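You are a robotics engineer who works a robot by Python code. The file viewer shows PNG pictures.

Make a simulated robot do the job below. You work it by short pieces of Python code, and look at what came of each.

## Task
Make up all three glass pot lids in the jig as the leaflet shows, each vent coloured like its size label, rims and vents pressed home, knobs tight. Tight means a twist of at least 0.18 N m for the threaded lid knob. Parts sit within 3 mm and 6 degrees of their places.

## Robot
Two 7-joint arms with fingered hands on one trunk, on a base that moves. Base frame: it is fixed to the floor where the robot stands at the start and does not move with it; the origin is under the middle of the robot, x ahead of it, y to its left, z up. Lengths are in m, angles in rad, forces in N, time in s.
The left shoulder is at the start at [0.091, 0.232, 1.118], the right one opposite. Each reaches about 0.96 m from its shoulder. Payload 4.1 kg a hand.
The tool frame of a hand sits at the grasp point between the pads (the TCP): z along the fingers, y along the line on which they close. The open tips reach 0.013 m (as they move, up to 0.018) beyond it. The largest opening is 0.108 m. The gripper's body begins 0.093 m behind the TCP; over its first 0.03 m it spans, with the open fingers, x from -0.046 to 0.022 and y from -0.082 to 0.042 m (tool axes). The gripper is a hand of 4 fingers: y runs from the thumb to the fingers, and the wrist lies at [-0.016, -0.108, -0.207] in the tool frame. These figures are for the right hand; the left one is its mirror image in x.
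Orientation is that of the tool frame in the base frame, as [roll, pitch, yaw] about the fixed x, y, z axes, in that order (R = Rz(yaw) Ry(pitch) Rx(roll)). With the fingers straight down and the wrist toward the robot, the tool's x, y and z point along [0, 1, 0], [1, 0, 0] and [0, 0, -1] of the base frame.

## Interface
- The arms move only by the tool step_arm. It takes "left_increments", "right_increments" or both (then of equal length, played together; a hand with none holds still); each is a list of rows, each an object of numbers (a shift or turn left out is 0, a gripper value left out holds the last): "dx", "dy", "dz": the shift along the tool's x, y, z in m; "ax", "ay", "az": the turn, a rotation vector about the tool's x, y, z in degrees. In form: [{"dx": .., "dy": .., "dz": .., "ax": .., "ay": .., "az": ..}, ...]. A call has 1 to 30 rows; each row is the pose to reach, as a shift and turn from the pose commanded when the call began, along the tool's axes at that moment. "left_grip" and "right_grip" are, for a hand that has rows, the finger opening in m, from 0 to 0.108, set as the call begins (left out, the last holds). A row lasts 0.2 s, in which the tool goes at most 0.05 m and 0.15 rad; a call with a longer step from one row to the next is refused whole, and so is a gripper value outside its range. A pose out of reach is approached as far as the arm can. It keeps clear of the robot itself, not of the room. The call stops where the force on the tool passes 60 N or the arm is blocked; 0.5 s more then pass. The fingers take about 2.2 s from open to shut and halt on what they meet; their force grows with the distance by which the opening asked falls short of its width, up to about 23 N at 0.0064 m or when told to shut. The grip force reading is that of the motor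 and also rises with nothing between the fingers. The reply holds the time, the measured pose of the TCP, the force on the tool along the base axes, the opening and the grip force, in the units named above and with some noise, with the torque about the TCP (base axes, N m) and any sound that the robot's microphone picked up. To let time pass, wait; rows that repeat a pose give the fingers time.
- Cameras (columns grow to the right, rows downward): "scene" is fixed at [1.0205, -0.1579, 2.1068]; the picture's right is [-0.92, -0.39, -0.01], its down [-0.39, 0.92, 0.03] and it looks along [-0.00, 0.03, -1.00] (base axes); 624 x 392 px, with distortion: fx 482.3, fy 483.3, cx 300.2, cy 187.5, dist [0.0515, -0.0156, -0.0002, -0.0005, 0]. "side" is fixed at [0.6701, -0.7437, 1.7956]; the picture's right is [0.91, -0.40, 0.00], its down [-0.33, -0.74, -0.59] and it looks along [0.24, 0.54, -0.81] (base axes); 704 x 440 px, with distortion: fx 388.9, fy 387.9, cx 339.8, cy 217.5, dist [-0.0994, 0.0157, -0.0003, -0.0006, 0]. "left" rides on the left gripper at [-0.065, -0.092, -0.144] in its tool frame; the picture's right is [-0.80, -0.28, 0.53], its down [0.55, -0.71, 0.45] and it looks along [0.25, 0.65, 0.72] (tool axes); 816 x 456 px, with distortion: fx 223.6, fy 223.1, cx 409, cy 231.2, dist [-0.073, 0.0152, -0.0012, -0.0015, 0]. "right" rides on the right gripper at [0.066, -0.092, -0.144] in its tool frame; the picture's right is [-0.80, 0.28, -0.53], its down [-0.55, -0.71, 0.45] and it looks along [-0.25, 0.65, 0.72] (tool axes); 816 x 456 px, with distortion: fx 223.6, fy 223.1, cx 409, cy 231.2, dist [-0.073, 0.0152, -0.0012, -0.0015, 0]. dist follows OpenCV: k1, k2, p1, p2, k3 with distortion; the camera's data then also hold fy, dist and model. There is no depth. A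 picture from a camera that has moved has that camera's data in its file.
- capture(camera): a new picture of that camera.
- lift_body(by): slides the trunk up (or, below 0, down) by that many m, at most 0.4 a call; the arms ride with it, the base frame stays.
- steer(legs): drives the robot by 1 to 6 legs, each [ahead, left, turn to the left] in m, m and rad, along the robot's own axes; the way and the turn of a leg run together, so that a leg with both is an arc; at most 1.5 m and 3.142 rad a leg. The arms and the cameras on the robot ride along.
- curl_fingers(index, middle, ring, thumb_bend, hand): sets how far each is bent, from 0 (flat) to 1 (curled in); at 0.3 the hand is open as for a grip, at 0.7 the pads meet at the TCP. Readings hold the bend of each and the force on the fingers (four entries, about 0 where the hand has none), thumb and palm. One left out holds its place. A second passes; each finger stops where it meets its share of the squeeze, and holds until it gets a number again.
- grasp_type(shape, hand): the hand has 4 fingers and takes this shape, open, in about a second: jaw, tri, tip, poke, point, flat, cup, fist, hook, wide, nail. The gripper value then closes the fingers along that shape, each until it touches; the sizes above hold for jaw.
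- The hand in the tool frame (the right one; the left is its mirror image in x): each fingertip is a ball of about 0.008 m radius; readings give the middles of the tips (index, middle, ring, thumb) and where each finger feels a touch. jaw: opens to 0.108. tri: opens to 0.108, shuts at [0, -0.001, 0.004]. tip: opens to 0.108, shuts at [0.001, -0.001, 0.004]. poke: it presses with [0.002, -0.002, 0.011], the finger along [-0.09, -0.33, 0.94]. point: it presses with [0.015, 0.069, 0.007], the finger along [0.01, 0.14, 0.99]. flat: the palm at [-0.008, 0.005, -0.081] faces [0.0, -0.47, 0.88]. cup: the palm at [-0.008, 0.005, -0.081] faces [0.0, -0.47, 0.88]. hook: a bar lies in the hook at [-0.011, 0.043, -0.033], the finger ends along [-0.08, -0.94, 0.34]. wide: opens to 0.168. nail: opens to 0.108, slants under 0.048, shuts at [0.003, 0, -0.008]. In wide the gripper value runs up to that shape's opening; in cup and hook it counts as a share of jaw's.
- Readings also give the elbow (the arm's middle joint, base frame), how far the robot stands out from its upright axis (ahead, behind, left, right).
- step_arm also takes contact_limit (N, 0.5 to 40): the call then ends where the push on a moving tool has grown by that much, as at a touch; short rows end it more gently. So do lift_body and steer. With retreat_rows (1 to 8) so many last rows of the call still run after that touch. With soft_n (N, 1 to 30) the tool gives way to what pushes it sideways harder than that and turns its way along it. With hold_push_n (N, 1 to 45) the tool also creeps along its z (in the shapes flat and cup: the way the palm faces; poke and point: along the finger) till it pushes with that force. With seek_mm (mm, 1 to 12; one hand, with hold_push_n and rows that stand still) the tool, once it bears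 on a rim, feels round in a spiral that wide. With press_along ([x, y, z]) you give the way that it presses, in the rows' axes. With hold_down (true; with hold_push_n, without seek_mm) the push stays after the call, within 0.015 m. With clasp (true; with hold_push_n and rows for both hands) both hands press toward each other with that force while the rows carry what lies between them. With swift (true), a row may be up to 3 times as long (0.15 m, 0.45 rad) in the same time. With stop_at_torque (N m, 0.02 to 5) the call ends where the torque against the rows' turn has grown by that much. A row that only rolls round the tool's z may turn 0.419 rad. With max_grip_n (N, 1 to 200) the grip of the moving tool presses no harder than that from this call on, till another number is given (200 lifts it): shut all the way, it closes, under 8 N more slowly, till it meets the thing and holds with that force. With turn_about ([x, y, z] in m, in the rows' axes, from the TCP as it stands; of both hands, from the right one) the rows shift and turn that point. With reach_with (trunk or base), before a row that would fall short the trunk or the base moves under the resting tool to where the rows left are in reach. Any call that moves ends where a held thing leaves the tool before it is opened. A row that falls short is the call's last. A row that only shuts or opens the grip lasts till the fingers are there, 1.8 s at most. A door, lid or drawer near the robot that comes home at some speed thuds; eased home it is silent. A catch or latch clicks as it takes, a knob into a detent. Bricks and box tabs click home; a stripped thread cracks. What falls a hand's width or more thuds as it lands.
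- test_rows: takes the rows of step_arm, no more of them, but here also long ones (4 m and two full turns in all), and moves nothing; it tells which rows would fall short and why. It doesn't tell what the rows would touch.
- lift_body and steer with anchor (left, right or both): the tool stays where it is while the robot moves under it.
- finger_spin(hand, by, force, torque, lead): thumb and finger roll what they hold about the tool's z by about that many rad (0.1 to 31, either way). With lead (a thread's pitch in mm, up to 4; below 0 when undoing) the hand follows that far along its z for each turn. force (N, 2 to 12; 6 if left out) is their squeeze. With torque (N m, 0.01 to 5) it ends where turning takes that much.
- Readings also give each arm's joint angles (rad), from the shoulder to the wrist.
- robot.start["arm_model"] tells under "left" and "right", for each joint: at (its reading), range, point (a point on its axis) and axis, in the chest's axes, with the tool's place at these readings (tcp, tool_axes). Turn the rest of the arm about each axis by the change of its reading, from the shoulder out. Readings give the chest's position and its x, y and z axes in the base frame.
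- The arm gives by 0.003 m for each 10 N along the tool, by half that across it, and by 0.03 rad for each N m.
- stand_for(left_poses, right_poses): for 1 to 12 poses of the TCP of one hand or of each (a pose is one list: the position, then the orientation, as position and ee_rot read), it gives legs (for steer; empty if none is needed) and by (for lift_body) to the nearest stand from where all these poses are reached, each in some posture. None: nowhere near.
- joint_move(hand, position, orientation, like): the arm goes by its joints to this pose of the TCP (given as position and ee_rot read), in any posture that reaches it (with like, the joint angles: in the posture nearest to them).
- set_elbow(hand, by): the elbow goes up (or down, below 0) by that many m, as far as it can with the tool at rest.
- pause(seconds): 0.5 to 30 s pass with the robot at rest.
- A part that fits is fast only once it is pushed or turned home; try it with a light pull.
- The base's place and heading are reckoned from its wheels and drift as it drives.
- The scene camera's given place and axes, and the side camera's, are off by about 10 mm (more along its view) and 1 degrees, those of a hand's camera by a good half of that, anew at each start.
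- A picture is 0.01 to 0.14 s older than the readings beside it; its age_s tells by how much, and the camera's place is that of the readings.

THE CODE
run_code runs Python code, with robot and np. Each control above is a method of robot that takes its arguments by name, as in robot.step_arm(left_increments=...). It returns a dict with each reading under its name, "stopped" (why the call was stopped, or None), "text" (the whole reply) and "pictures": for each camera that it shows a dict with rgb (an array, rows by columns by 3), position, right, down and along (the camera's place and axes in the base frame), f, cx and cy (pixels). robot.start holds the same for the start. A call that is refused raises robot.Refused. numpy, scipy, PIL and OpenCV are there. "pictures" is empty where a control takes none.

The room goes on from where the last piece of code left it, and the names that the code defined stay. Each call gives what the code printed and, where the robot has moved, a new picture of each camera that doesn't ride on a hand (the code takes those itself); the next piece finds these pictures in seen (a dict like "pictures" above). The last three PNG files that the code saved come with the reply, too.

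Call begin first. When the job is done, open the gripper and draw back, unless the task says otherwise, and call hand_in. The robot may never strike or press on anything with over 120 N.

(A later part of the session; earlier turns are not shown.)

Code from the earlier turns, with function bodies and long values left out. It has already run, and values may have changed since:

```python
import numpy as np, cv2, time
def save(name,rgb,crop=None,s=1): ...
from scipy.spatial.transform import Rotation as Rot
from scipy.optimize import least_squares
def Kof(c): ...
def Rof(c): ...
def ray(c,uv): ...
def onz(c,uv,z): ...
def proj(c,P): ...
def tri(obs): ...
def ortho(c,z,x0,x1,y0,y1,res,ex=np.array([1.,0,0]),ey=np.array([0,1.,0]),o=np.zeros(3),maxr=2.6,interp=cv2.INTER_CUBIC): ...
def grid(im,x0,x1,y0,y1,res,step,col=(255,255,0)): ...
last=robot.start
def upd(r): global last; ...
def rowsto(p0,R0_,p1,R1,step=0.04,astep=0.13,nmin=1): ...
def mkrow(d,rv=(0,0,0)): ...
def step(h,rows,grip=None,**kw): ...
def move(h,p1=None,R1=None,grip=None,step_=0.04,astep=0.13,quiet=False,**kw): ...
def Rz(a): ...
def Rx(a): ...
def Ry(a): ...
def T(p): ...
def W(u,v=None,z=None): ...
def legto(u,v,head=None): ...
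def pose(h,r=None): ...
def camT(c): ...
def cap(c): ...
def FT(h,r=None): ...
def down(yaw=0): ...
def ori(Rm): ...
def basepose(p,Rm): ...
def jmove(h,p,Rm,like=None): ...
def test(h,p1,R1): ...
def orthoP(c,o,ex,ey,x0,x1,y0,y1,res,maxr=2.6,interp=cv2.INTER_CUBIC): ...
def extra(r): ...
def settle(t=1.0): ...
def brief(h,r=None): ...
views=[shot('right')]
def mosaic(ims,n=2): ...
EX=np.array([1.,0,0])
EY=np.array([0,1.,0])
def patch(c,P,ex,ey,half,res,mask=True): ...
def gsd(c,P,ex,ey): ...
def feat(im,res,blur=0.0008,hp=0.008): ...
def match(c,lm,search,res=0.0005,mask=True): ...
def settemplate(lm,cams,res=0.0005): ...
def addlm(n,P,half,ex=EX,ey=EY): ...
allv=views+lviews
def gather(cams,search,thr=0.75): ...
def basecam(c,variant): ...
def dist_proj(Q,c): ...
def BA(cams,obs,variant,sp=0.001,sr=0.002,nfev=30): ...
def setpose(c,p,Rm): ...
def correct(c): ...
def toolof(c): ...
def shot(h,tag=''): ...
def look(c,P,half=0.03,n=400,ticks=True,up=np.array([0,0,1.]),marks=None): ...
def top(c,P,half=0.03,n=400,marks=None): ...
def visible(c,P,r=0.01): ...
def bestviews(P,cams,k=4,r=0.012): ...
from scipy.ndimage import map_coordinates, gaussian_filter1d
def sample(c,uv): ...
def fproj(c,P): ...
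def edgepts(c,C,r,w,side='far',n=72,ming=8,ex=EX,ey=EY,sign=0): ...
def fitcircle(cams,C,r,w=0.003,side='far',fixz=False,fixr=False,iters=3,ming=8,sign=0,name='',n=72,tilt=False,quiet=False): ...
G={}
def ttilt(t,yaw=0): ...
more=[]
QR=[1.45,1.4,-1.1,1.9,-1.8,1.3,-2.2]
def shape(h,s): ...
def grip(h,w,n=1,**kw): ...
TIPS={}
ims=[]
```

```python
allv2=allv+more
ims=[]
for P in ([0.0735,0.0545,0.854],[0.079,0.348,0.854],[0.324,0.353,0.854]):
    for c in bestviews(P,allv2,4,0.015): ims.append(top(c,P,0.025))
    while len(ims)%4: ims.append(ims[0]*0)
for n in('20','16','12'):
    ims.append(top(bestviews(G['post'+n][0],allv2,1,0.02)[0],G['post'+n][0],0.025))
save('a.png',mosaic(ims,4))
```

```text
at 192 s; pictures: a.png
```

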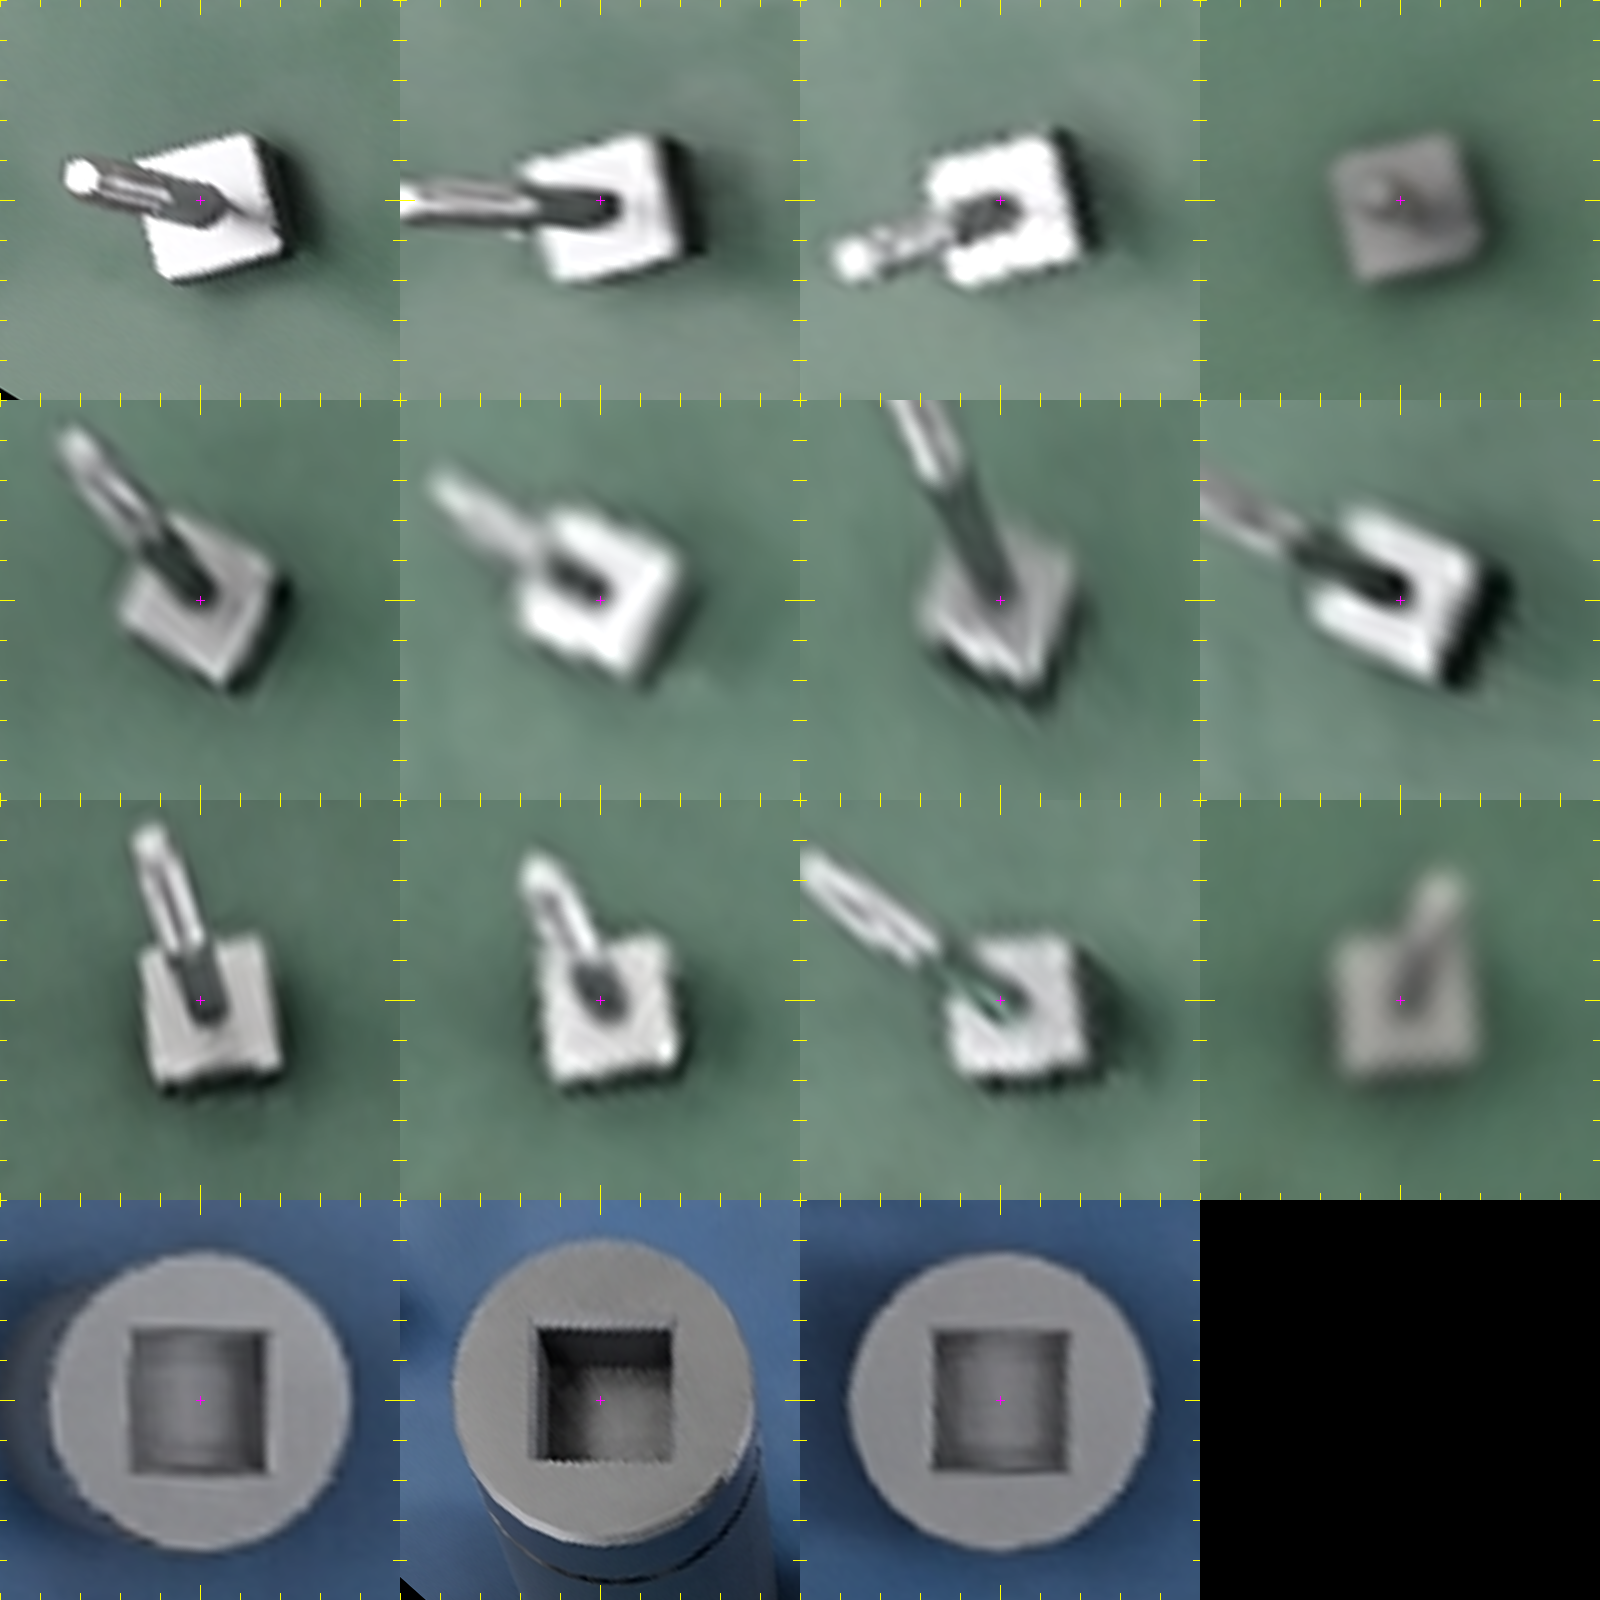

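```python
def sq_contour(C,yaw,h):
    t=np.linspace(-0.7,0.7,9)*h; P=[];N=[]
    for k in range(4):
        a=np.radians(yaw)+k*np.pi/2; n=np.array([np.cos(a),np.sin(a),0]); tt=np.array([-n[1],n[0],0])
        P.append(np.array(C)+n*h+t[:,None]*tt);N.append(np.tile(n,(len(t),1)))
    return np.vstack(P),np.vstack(N)
def edges_on(c,P0,N,w,ming=8,sign=0):
    s=np.linspace(-w,w,41); P=P0[:,None,:]+N[:,None,:]*s[None,:,None]
    uv=fproj(c,P); g,m=sample(c,uv); dg=gaussian_filter1d(g,1.0,axis=1,order=1); d=np.linalg.norm(dg,axis=2)
    if sign: d=d*(np.sign(dg.sum(2))==sign)
    pxs=np.linalg.norm(uv[:,21]-uv[:,20],axis=1)+1e-9
    k=np.argmax(d[:,2:-2],1)+2;i=np.arange(len(P0))
    den=d[i,k-1]-2*d[i,k]+d[i,k+1]; dk=np.clip(0.5*(d[i,k-1]-d[i,k+1])/np.where(np.abs(den)<1e-9,-1,den),-1,1)
    ok=m.all(1)&(d[i,k]/pxs>ming)&(k>2)&(k<38)
    return P0+N*(s[k]+dk*(s[1]-s[0]))[:,None],ok
def fitsquare(cams,C,yaw,h=0.008,w=0.002,fixz=True,fixh=False,sign=-1,name='',iters=3):
    C=np.array(C,float)
    for it in range(iters):
        o=[];d=[];K=[];wt=[]
        P0,N=sq_contour(C,yaw,h);kk=np.repeat(np.arange(4),9)
        for c in cams:
            Pe,ok=edges_on(c,P0,N,w if it==0 else 0.0013,sign=sign)
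            o.append(np.tile(c['position'],(ok.sum(),1)));d.append(Pe[ok]-c['position']);K.append(kk[ok]);wt.append(np.full(ok.sum(),min(1,0.001/gsd(c,C,EX,EY))))
        o=np.vstack(o);d=np.vstack(d);K=np.concatenate(K);wt=np.concatenate(wt);z0=C[2];h0=h
        def f(x):
            P=o+d*((x[2]-o[:,2])/d[:,2])[:,None]; a=x[3]*100+K*np.pi/2
            return np.r_[wt*((P[:,0]-x[0])*np.cos(a)+(P[:,1]-x[1])*np.sin(a)-x[4]),(x[2]-z0)*(1e3 if fixz else 0.01),(x[4]-h0)*(1e3 if fixh else 0.01)]
        s=least_squares(f,np.r_[C,np.radians(yaw)/100,h],loss='cauchy',f_scale=0.00025,x_scale=1e-3);C=s.x[:3];yaw=np.degrees(s.x[3]*100);h=s.x[4]
    print(name,C,'yaw %.1f h %.4f n %d med %.2f'%(yaw,h,len(o),1e3*np.median(np.abs(s.fun[:-2]))))
    return C,yaw,h
for n,P,y in (('s0',[0.0743,0.0535,0.854],15),('s1',[0.0787,0.3484,0.854],-30),('s2',[0.3252,0.352,0.854],7.5)):
    G[n]=fitsquare(bestviews(P,allv2,10,0.015),P,y,fixz=False,name=n)
for n in('20','16','12'): fitsquare(bestviews(G['post'+n][0],allv,8,0.02),G['post'+n][0],0,0.0088,sign=1,fixz=False,name='sock'+n)
FREE=np.full((456,816),255,np.uint8);FREE[:2]=0;FREE[-2:]=0;FREE[:,:2]=0;FREE[:,-2:]=0
def snap(h,wait=0.0):
    if wait: settle(wait)
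    c=shot(h); c['mask']=FREE; return c
def rel(h,d,rv=(0,0,0),n=1,grip=None,hold=0,quiet=False,**kw):
    """shift d (bench axes) and turn rv (deg, bench axes) from the commanded pose"""
    p,Rm=pose(h); dt=Rm.T@np.array(d,float); rt=Rm.T@np.radians(np.array(rv,float))
    n=int(max(n,np.ceil(np.linalg.norm(dt)/0.04),np.ceil(np.linalg.norm(rt)/0.13)))
    rows=[mkrow(dt*(i+1)/n,rt*(i+1)/n) for i in range(n)]; rows+=[rows[-1]]*hold
    r=step(h,rows,grip,**kw)
    if not quiet or r['stopped']: brief(h)
    return r
def goto(h,p,Rm,grip=None,tol=0.0007,**kw):
    r=move(h,p,Rm,grip,quiet=True,**kw)
    if r['stopped']: return r
    for i in range(2):
        settle(0.5); p0,R0_=pose(h)
        if np.linalg.norm(p0-p)<tol and np.linalg.norm(Rot.from_matrix(R0_.T@Rm).as_rotvec())<0.007: break
        move(h,p,Rm,quiet=True)
    brief(h); return last
shape('left','tip')
move('right',[0.62,0.25,1.02],down(20))
goto('left',[0.3252,0.352,0.92],down(0),grip=0.03)
cl=snap('left',0.5);cr=snap('right')
p,Rm=toolof(cl);print(p,ori(Rm))
fitsquare([cl],*G['s2'],fixh=True);fitsquare([cr],*G['s2'],fixh=True)
save('a.png',np.vstack([cl['rgb'],cr['rgb']]),s=1.3)
```

```text
s0 [0.0743 0.0535 0.8547] yaw 14.3 h 0.0079 n 175 med 0.15
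s1 [0.0785 0.3492 0.8537] yaw -26.5 h 0.0081 n 324 med 0.11
s2 [0.3248 0.3529 0.8533] yaw 5.9 h 0.0081 n 329 med 0.17
sock20 [0.48   0.132  0.8933] yaw -1.2 h 0.0088 n 280 med 0.24
sock16 [0.69   0.1297 0.8894] yaw -0.7 h 0.0088 n 243 med 0.25
sock12 [0.8596 0.1278 0.8851] yaw -0.2 h 0.0089 n 190 med 0.24
right t 195.6 p [0.6196 0.2538 1.0185] ori [ 0.03  0.29 19.89] F [-1.   0.2  0.1] T [ 0.03  0.03 -0.03] w 0.1076 gf 0.1 stop None right joints allow a turn about the tool's z of: [6.109, -0.175]
left t 201.0 p [0.3249 0.3516 0.921 ] ori [-0.03  0.06  0.3 ] F [ 0.1  0.5 -0.9] T [-0.02 -0.02  0.01] w 0.0255 gf 0.0 stop None left joints allow a turn about the tool's z of: [0.524, -1.92]
[0.3243 0.352  0.9203] [-0.13  0.1   0.27]
 [0.325  0.3523 0.8533] yaw 9.7 h 0.0081 n 33 med 0.22
 [0.3241 0.3528 0.8533] yaw 8.4 h 0.0081 n 33 med 0.09
at 202 s; pictures: scene, side, a.png
```

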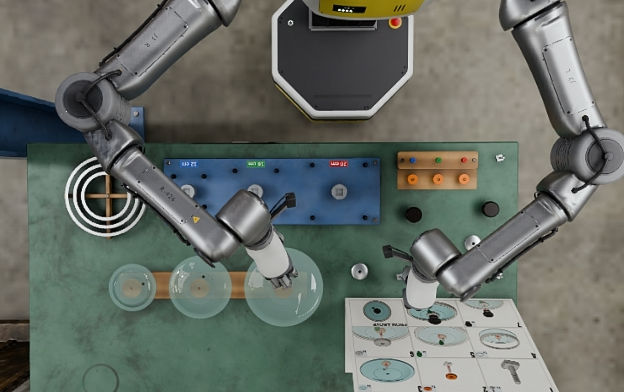

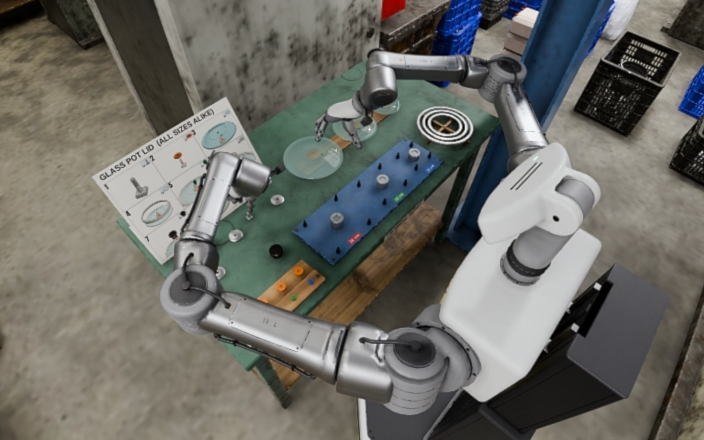

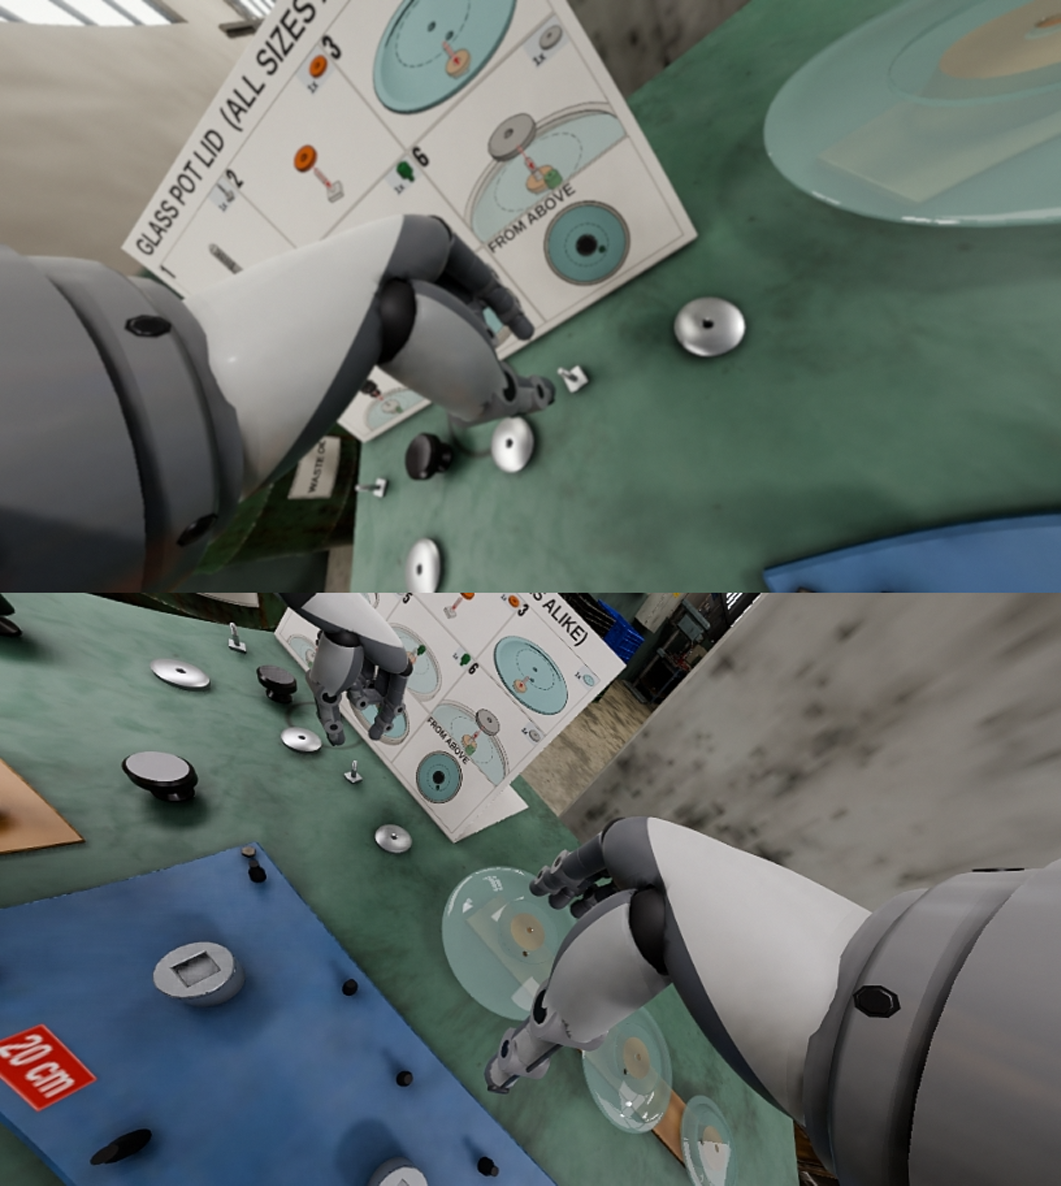

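```python
def tipsW(c,h=None):
    p,Rm=toolof(c); return p+c['tips']@Rm.T
rel('left',[0.0008,0.0008,-0.0455],n=4,contact_limit=5)
cl=snap('left',0.7);cr=snap('right');p,Rm=toolof(cl);print(p,ori(Rm));print(tipsW(cl))
P=G['s2'][0]+[0,0,0.012]
save('a.png',mosaic([look(cl,P,0.04,600,marks=np.r_[tipsW(cl),[G['s2'][0]+[0,0,0.025]]]),look(cr,P,0.04,600,marks=np.r_[tipsW(cl),[G['s2'][0]+[0,0,0.025]]])]))
```

```text
left t 203.8 p [0.3247 0.3524 0.8765] ori [-0.15  0.06  0.3 ] F [0.2 0.8 0.1] T [ 0.01 -0.    0.  ] w 0.0255 gf 0.0 stop None left joints allow a turn about the tool's z of: [0.524, -1.745]
[0.3242 0.3529 0.8762] [-0.11  0.12  0.3 ]
[[0.3244 0.3751 0.8711]
 [0.3161 0.3489 0.9266]
 [0.2968 0.3447 0.9364]
 [0.3236 0.3297 0.8719]]
at 204 s; pictures: scene, side, a.png
```

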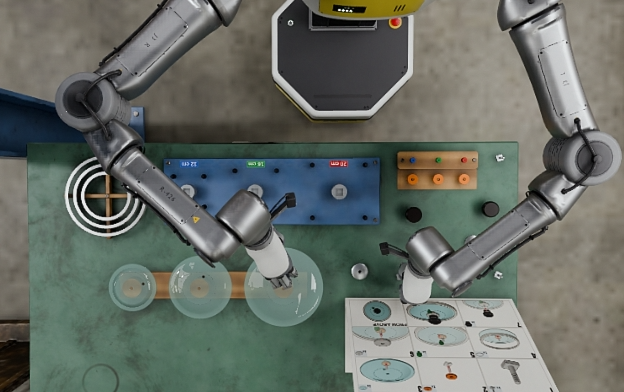

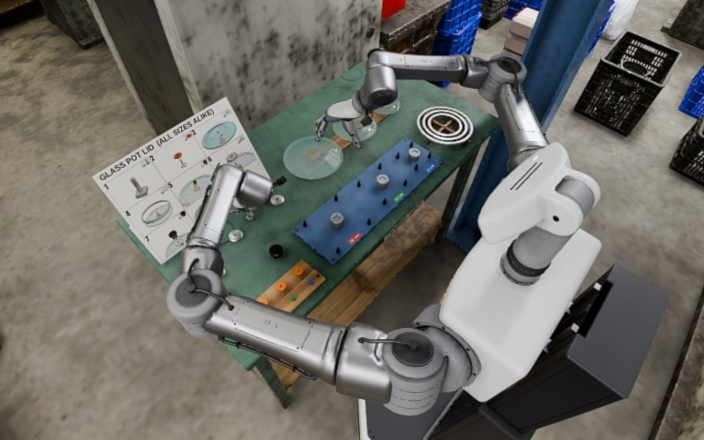

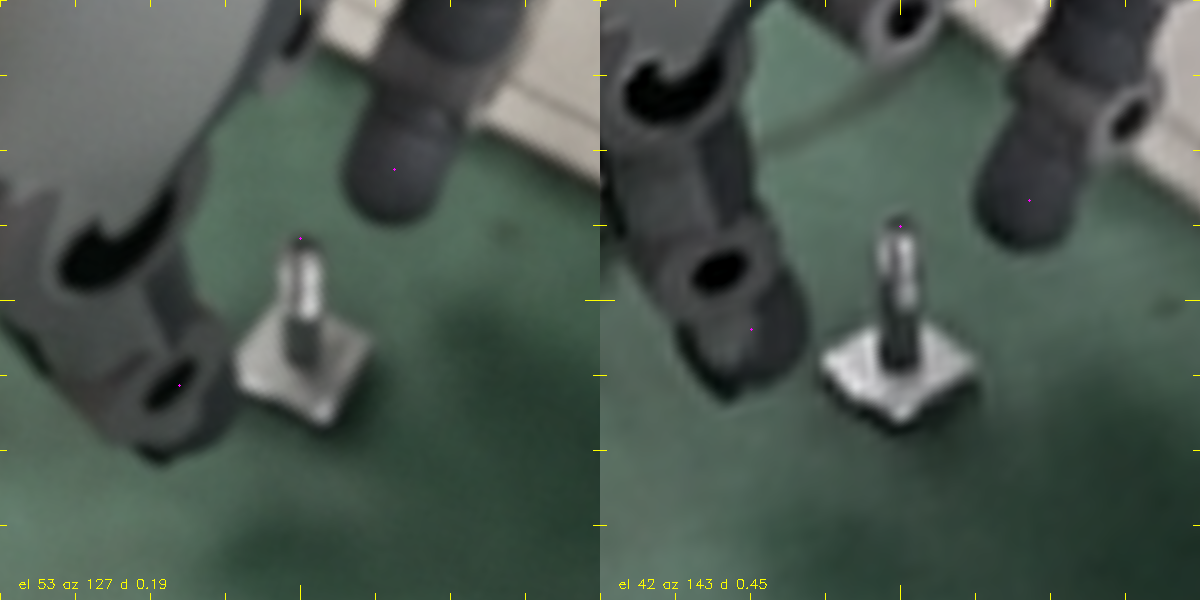

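```python
rel('left',[0.0003,0.0003,-0.002],grip=0.013,hold=2)
r=grip('left',0.0,3,max_grip_n=7);brief('left');print(r['left_fingertips'],r['left_finger forces'])
cl0=snap('left',0.5);cr0=snap('right')
rel('left',[0,0,0.04],n=5);print(last['left_fingertips'],last['left_finger forces'])
cl=snap('left',0.7);cr=snap('right');p,Rm=toolof(cl);print(p,ori(Rm))
P=G['s2'][0]+[0,0,0.012]
save('a.png',mosaic([look(cl0,P,0.03,500),look(cr0,P,0.03,500),look(cl,P+[0,0,0.04],0.03,500),look(cr,P+[0,0,0.04],0.03,500)]))
```

```text
left t 205.5 p [0.3231 0.3533 0.8747] ori [-0.15  0.06  0.3 ] F [-0.4  0.4  0.3] T [ 0.01 -0.02  0.02] w 0.0108 gf 0.0 stop None left joints allow a turn about the tool's z of: [0.524, -1.745]
left t 206.8 p [0.3232 0.3533 0.8748] ori [-0.15  0.06  0.3 ] F [0.2 0.6 0. ] T [-0.01  0.04 -0.01] w 0.0003 gf 7.3 stop None left_touch: [[-0.0006, 0.0025, 0.0049], -, -, [-0.0011, -0.0033, 0.0039]] left joints allow a turn about the tool's z of: [0.524, -1.745]
[[-0.001, 0.0088, 0.0051], [0.0089, -0.0043, -0.0565], [0.0267, -0.0069, -0.0648], [-0.0012, -0.0097, 0.0033]] [6.6, 0.0, 0.0, 0.0, 6.3, 0.0]
left t 208.7 p [0.3241 0.3527 0.9149] ori [-0.15  0.06  0.3 ] F [ 0.5 -0.5 -0.9] T [ 0.01  0.04 -0.01] w 0.0 gf 6.6 stop None left_touch: [[-0.0028, 0.002, 0.0045], -, -, [-0.0005, -0.0025, 0.0042]] left joints allow a turn about the tool's z of: [0.524, -1.92]
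[[-0.0015, 0.008, 0.0051], [0.0088, -0.0036, -0.063], [0.0275, -0.0038, -0.0714], [-0.0012, -0.0097, 0.0033]] [7.1, 0.0, 0.0, 0.1, 7.2, 0.0]
[0.3232 0.3523 0.9144] [-0.12  0.09  0.27]
at 209 s; pictures: scene, side, a.png
```

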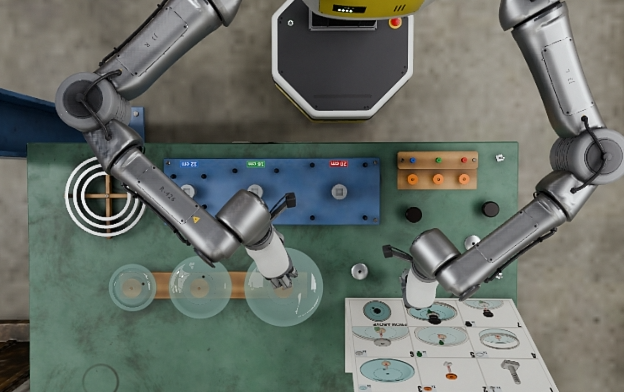

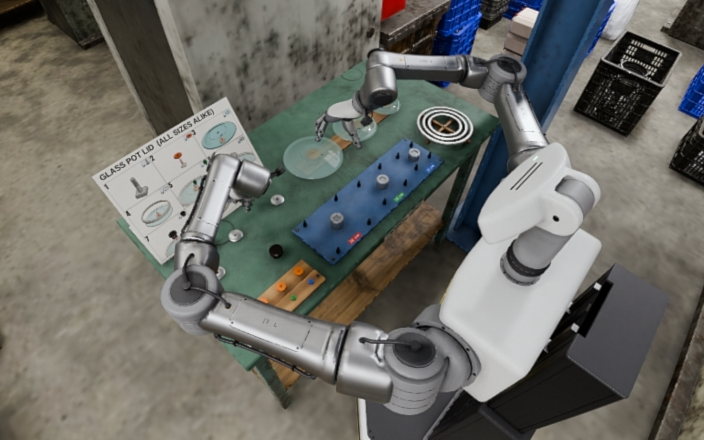

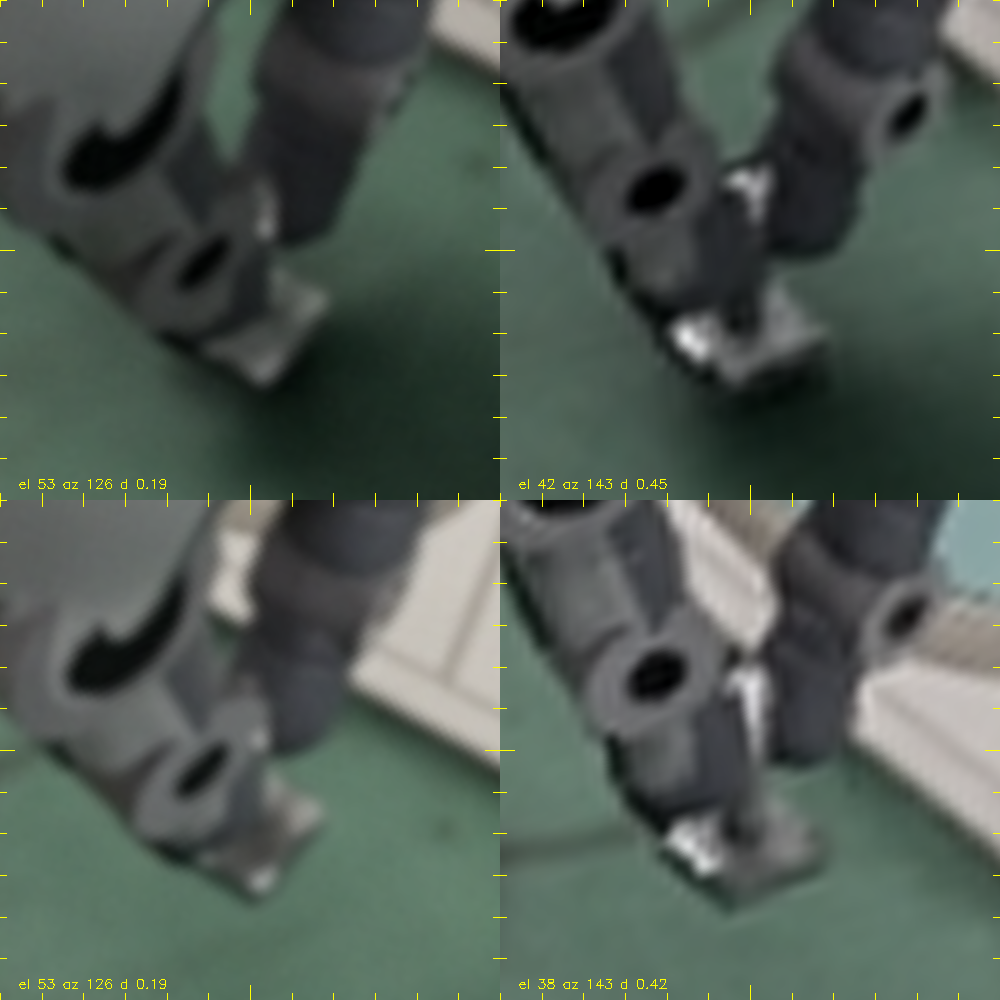

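```python
move('right',[0.72,0.22,0.96],down(20))
move('left',[0.34,0.30,0.96],down(0))
move('left',[0.48,0.132,0.96],down(-8))
goto('left',[0.479,0.132,0.925],down(-8))
cl=snap('left',0.7);cr=snap('right');p,Rm=toolof(cl);print(p,ori(Rm))
PP={'20':np.array([0.48,0.132,0.894]),'16':np.array([0.69,0.1297,0.8897]),'12':np.array([0.8597,0.1278,0.8854])}
def sqmarks(C,yaw=-0.6,h=0.008):
    a=np.radians(yaw+45+90*np.arange(4)); return np.array(C)+h*2**.5*np.stack([np.cos(a),np.sin(a),0*a],1)
H=np.array([0.48,0.132,p[2]-0.021])
save('a.png',mosaic([look(cl,H,0.03,600,marks=sqmarks(H)),look(cr,H,0.03,600,marks=sqmarks(H)),top(cl,H,0.025,600,marks=sqmarks(H)),top(cr,H,0.025,600,marks=sqmarks(H))]))
for c in(cl,cr): fitcircle([c],PP['20'],0.0187,0.002,fixz=True,fixr=True)
```

```text
right t 210.7 p [0.7191 0.22   0.9599] ori [ 0.09 -0.11 19.78] F [0.4 0.4 0.4] T [ 0.01  0.02 -0.04] w 0.1076 gf 0.1 stop None left_touch: [[-0.0005, 0.0023, 0.0054], -, -, [-0.0009, -0.0023, 0.0037]] right joints allow a turn about the tool's z of: [5.934, 0.0]
left t 211.6 p [0.3412 0.3011 0.9604] ori [ 0.09 -0.46 -0.16] F [ 0.5 -0.6 -0.3] T [-0.01  0.    0.01] w 0.0 gf 6.8 stop None left_touch: [[-0.0022, 0.0027, 0.0057], -, -, [-0.0007, -0.0028, 0.004]] left joints allow a turn about the tool's z of: [0.698, -2.269]
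left t 213.3 p [0.4813 0.1295 0.9597] ori [ 0.15  0.34 -8.07] F [0.7 0.3 1. ] T [ 0.03 -0.06 -0.03] w 0.0 gf 7.5 stop None left_touch: [[-0.0013, 0.0029, 0.0044], -, -, [-0.001, -0.0029, 0.0036]] left joints allow a turn about the tool's z of: [1.047, -5.061]
left t 216.6 p [0.4784 0.1329 0.9255] ori [-0.44  0.   -8.18] F [-0.1  0.3  0.1] T [0.04 0.   0.  ] w 0.0 gf 7.0 stop None left_touch: [[-0.0023, 0.0025, 0.0055], -, -, [-0.0008, -0.0029, 0.0042]] left joints allow a turn about the tool's z of: [1.047, -5.061]
[0.4784 0.1331 0.9255] [-0.25 -0.05 -8.2 ]
 [0.4797 0.1324 0.894 ] r 0.0187 views 1 n 36 med 0.29 mm tilt 
 [0.4794 0.1316 0.894 ] r 0.0187 views 1 n 37 med 0.22 mm tilt
at 217 s; pictures: scene, side, a.png
```

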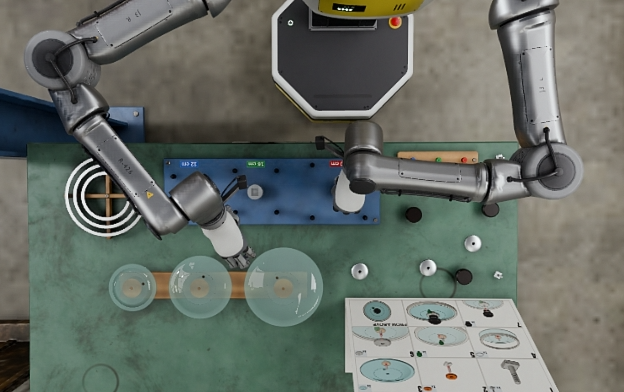

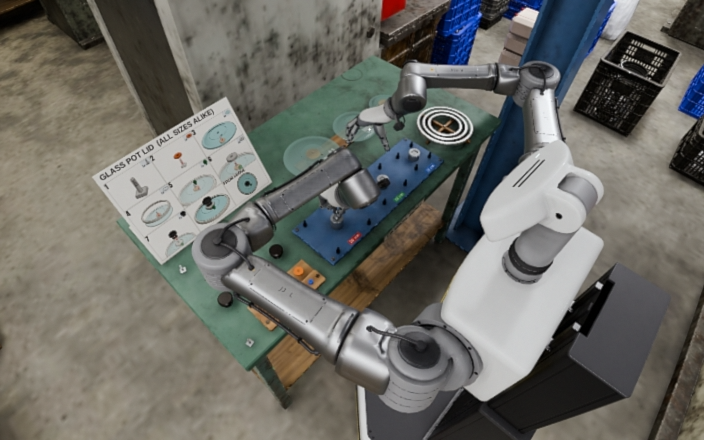

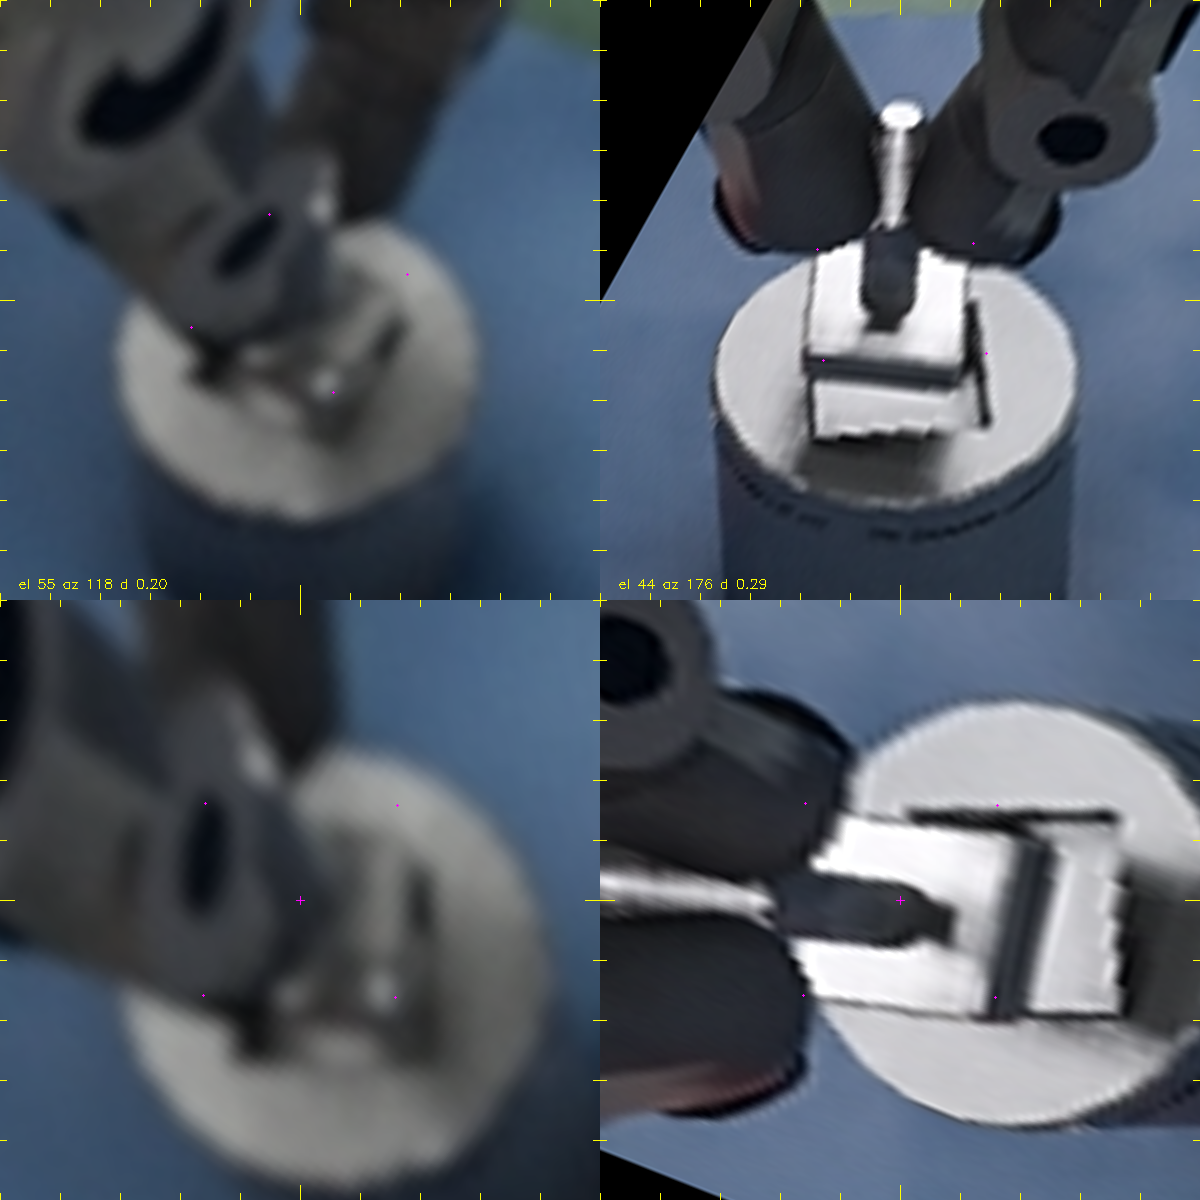

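```python
rel('left',[-0.0005,0,-0.002],[2.0,0,6.5],n=2)
def viewscrew(n,dz=0.0215,h='left'):
    o='right' if h=='left' else 'left'
    cl=snap(h,0.7);cr=snap(o);p,Rm=toolof(cl);print('tool',p,ori(Rm))
    H=np.array([*PP[n][:2],p[2]-dz])
    for c in(cl,cr): fitcircle([c],PP[n],0.0187,0.002,fixz=True,fixr=True)
    save('a.png',mosaic([look(cl,H,0.03,600,marks=sqmarks(H)),look(cr,H,0.03,600,marks=sqmarks(H)),top(cl,H,0.025,600,marks=sqmarks(H)),top(cr,H,0.025,600,marks=sqmarks(H))]))
    return cl,cr,H
cl,cr,H=viewscrew('20')
```

```text
left t 218.6 p [0.4773 0.1324 0.9246] ori [ 1.81  0.17 -1.42] F [0.6 0.2 0.5] T [ 0.02  0.02 -0.02] w 0.0 gf 7.8 stop None left_touch: [[-0.0029, 0.0035, 0.0054], -, -, [-0.0015, -0.0033, 0.0035]] left joints allow a turn about the tool's z of: [1.222, -4.887]
tool [0.4778 0.1329 0.9242] [ 1.85  0.22 -1.47]
 [0.48   0.1323 0.894 ] r 0.0187 views 1 n 40 med 0.26 mm tilt 
 [0.4794 0.1316 0.894 ] r 0.0187 views 1 n 34 med 0.20 mm tilt
at 219 s; pictures: scene, side, a.png
```

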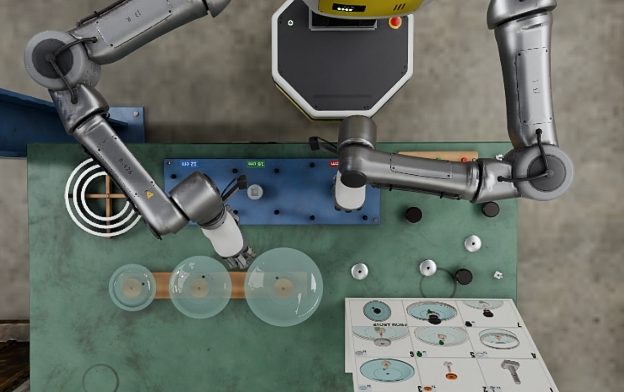

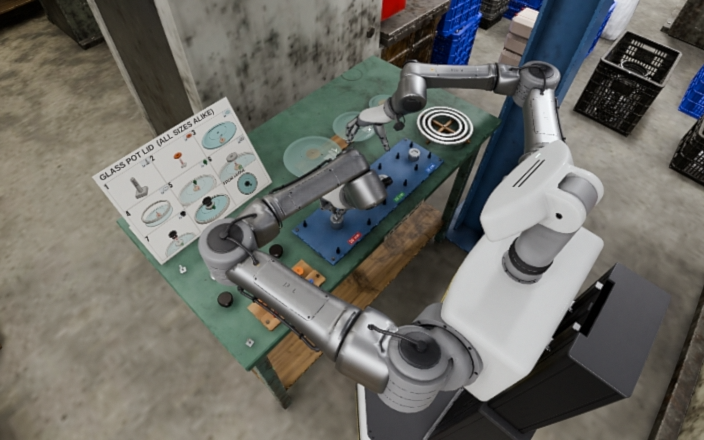

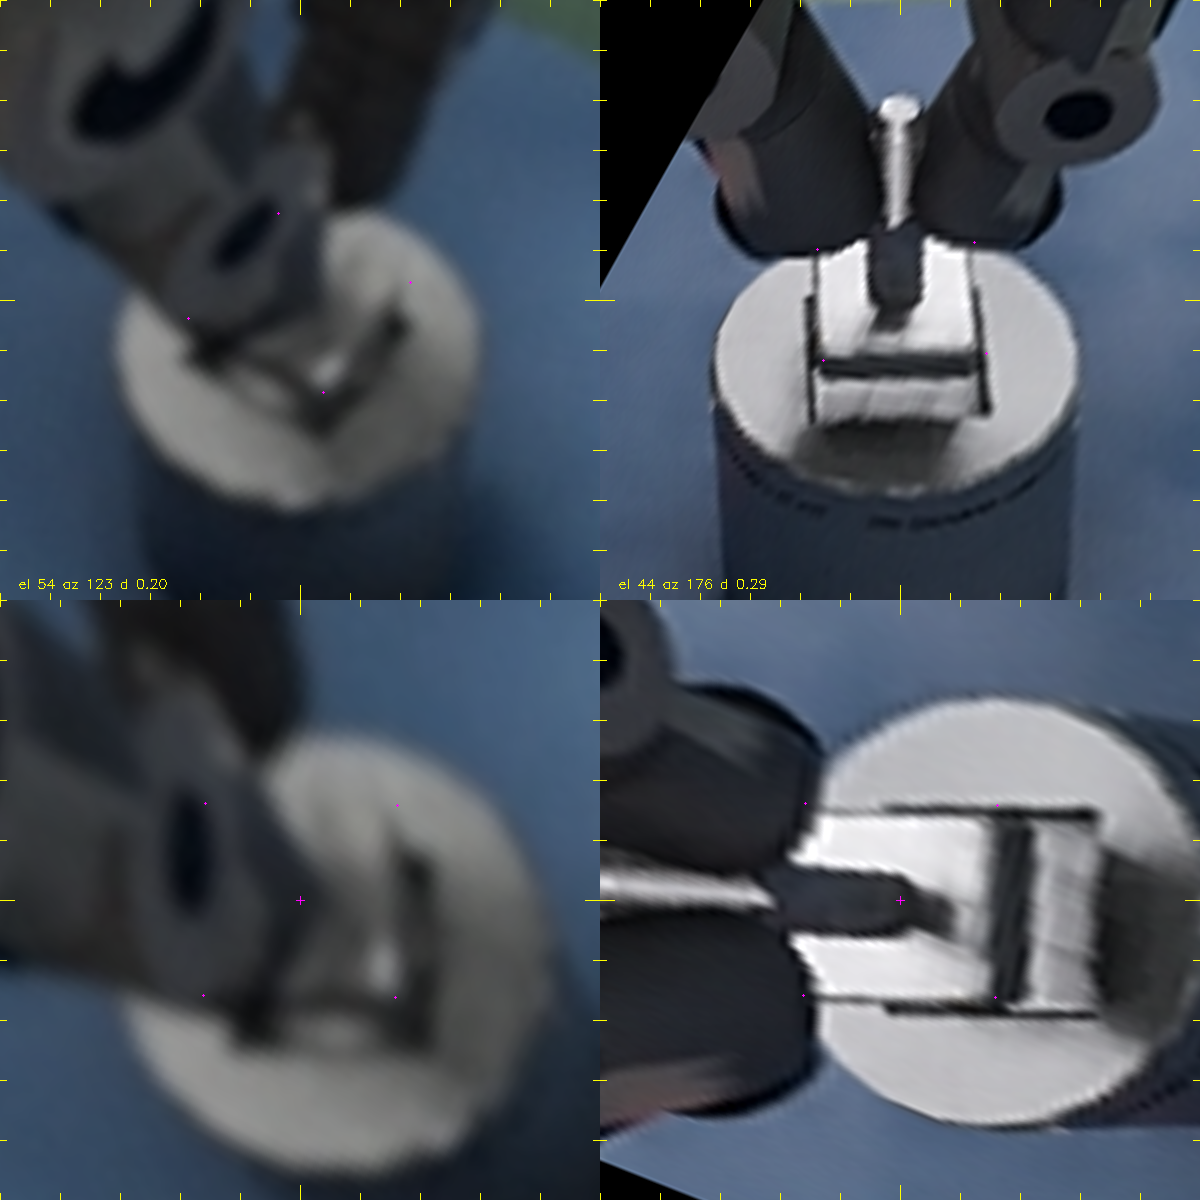

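```python
rel('left',[0,0,-0.011],n=11,contact_limit=3)
cl,cr,H=viewscrew('20')
print(last['left_mean force'])
```

```text
left t 221.2 p [0.4786 0.1325 0.9204] ori [ 1.81  0.17 -1.42] F [-0.7 -0.   1.2] T [ 0.01 -0.03  0.04] w 0.0 gf 6.8 stop stopped in row 7 (left hand): the force on the tool changed by as much as was asked; the commanded pose now lies on the row's line, as far along as the tool got left_touch: [[-0.0007, 0.0026, 0.0058], -, -, [-0.0009, -0.0023, 0.0044]] left joints allow a turn about the tool's z of: [1.222, -4.887] stopped in row 7 (left hand): the force on the tool changed by as much as was asked; the commanded pose now lies on the row's line, as far along as the tool got
tool [0.4791 0.1318 0.9195] [ 1.8   0.13 -1.45]
 [0.4799 0.1311 0.894 ] r 0.0187 views 1 n 34 med 0.31 mm tilt 
 [0.4799 0.1317 0.894 ] r 0.0187 views 1 n 23 med 0.17 mm tilt 
[-0.43, -0.19, 1.2]
at 222 s; pictures: scene, side, a.png
```

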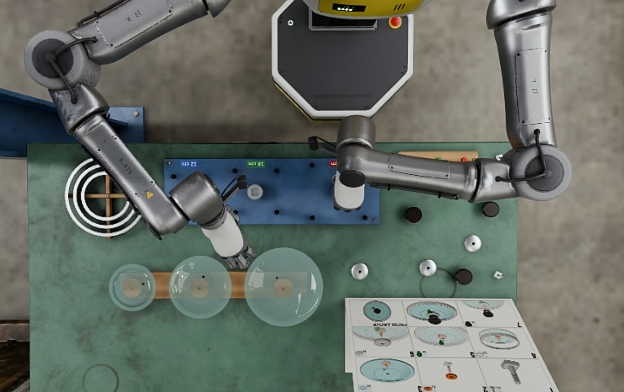

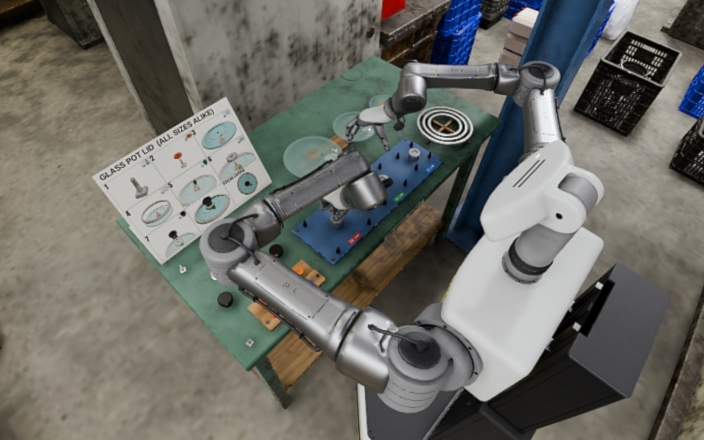

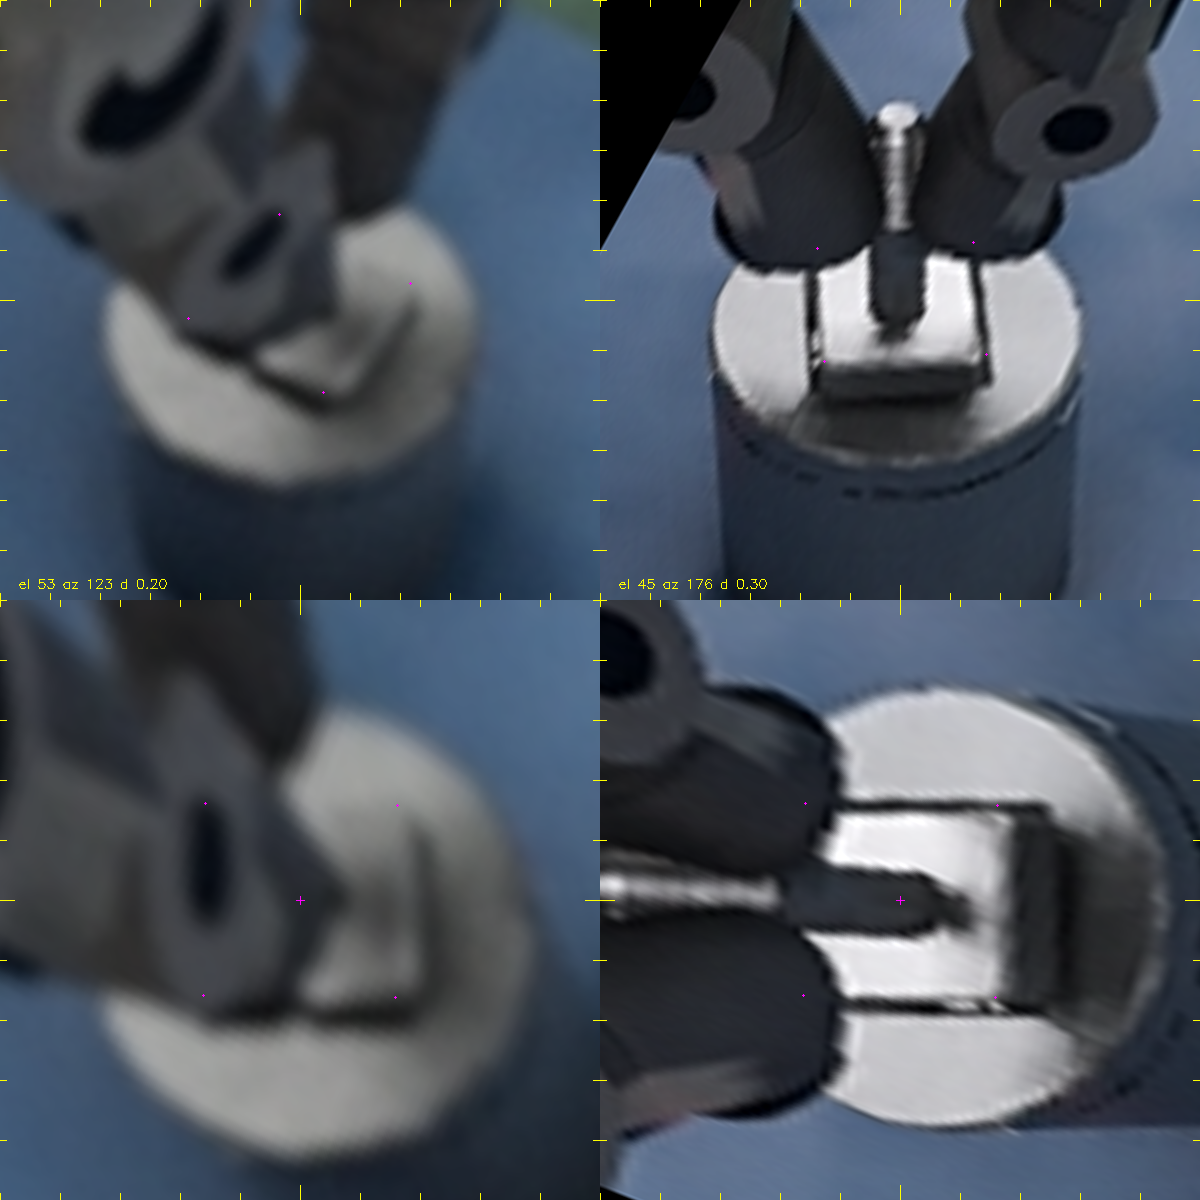

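```python
def brief(h,r=None):
    r=r or last; p,Rm=pose(h,r); F,Tq=FT(h,r)
    ex_=[e for e in extra(r) if 'mean force' not in e and 'joints allow' not in e and e!=r['stopped'] and '_touch' not in e]
    print(h,'t',r['time_s'],'p',p,'ori',ori(Rm),'F',np.round(F,1),'T',np.round(Tq,2),'w',r[h+'_gripper_width'],'gf',r[h+'_gripper_force'],'stop',(r['stopped'] or '')[:110],*ex_)
rel('left',[-0.0014,0,0.0003],hold=2)
rel('left',[0,0,-0.007],n=7,contact_limit=3)
cl,cr,H=viewscrew('20')
print(last['left_mean force'])
```

```text
left t 222.6 p [0.4793 0.133  0.9192] ori [ 1.81  0.17 -1.42] F [ 0.3 -0.8  0.2] T [-0.02  0.01  0.02] w 0.0 gf 7.0 stop 
left t 224.0 p [0.4762 0.1329 0.9182] ori [ 1.81  0.17 -1.42] F [0.  1.1 1.5] T [ 0.02 -0.04 -0.04] w 0.0017 gf 6.4 stop stopped in row 5 (left hand): the force on the tool changed by as much as was asked; the commanded pose now li
tool [0.4768 0.1325 0.9181] [ 1.82  0.22 -1.45]
 [0.479  0.1316 0.894 ] r 0.0187 views 1 n 31 med 0.33 mm tilt 
 [0.4799 0.1317 0.894 ] r 0.0187 views 1 n 25 med 0.18 mm tilt 
[-0.73, -0.36, 1.61]
at 225 s; pictures: scene, side, a.png
```

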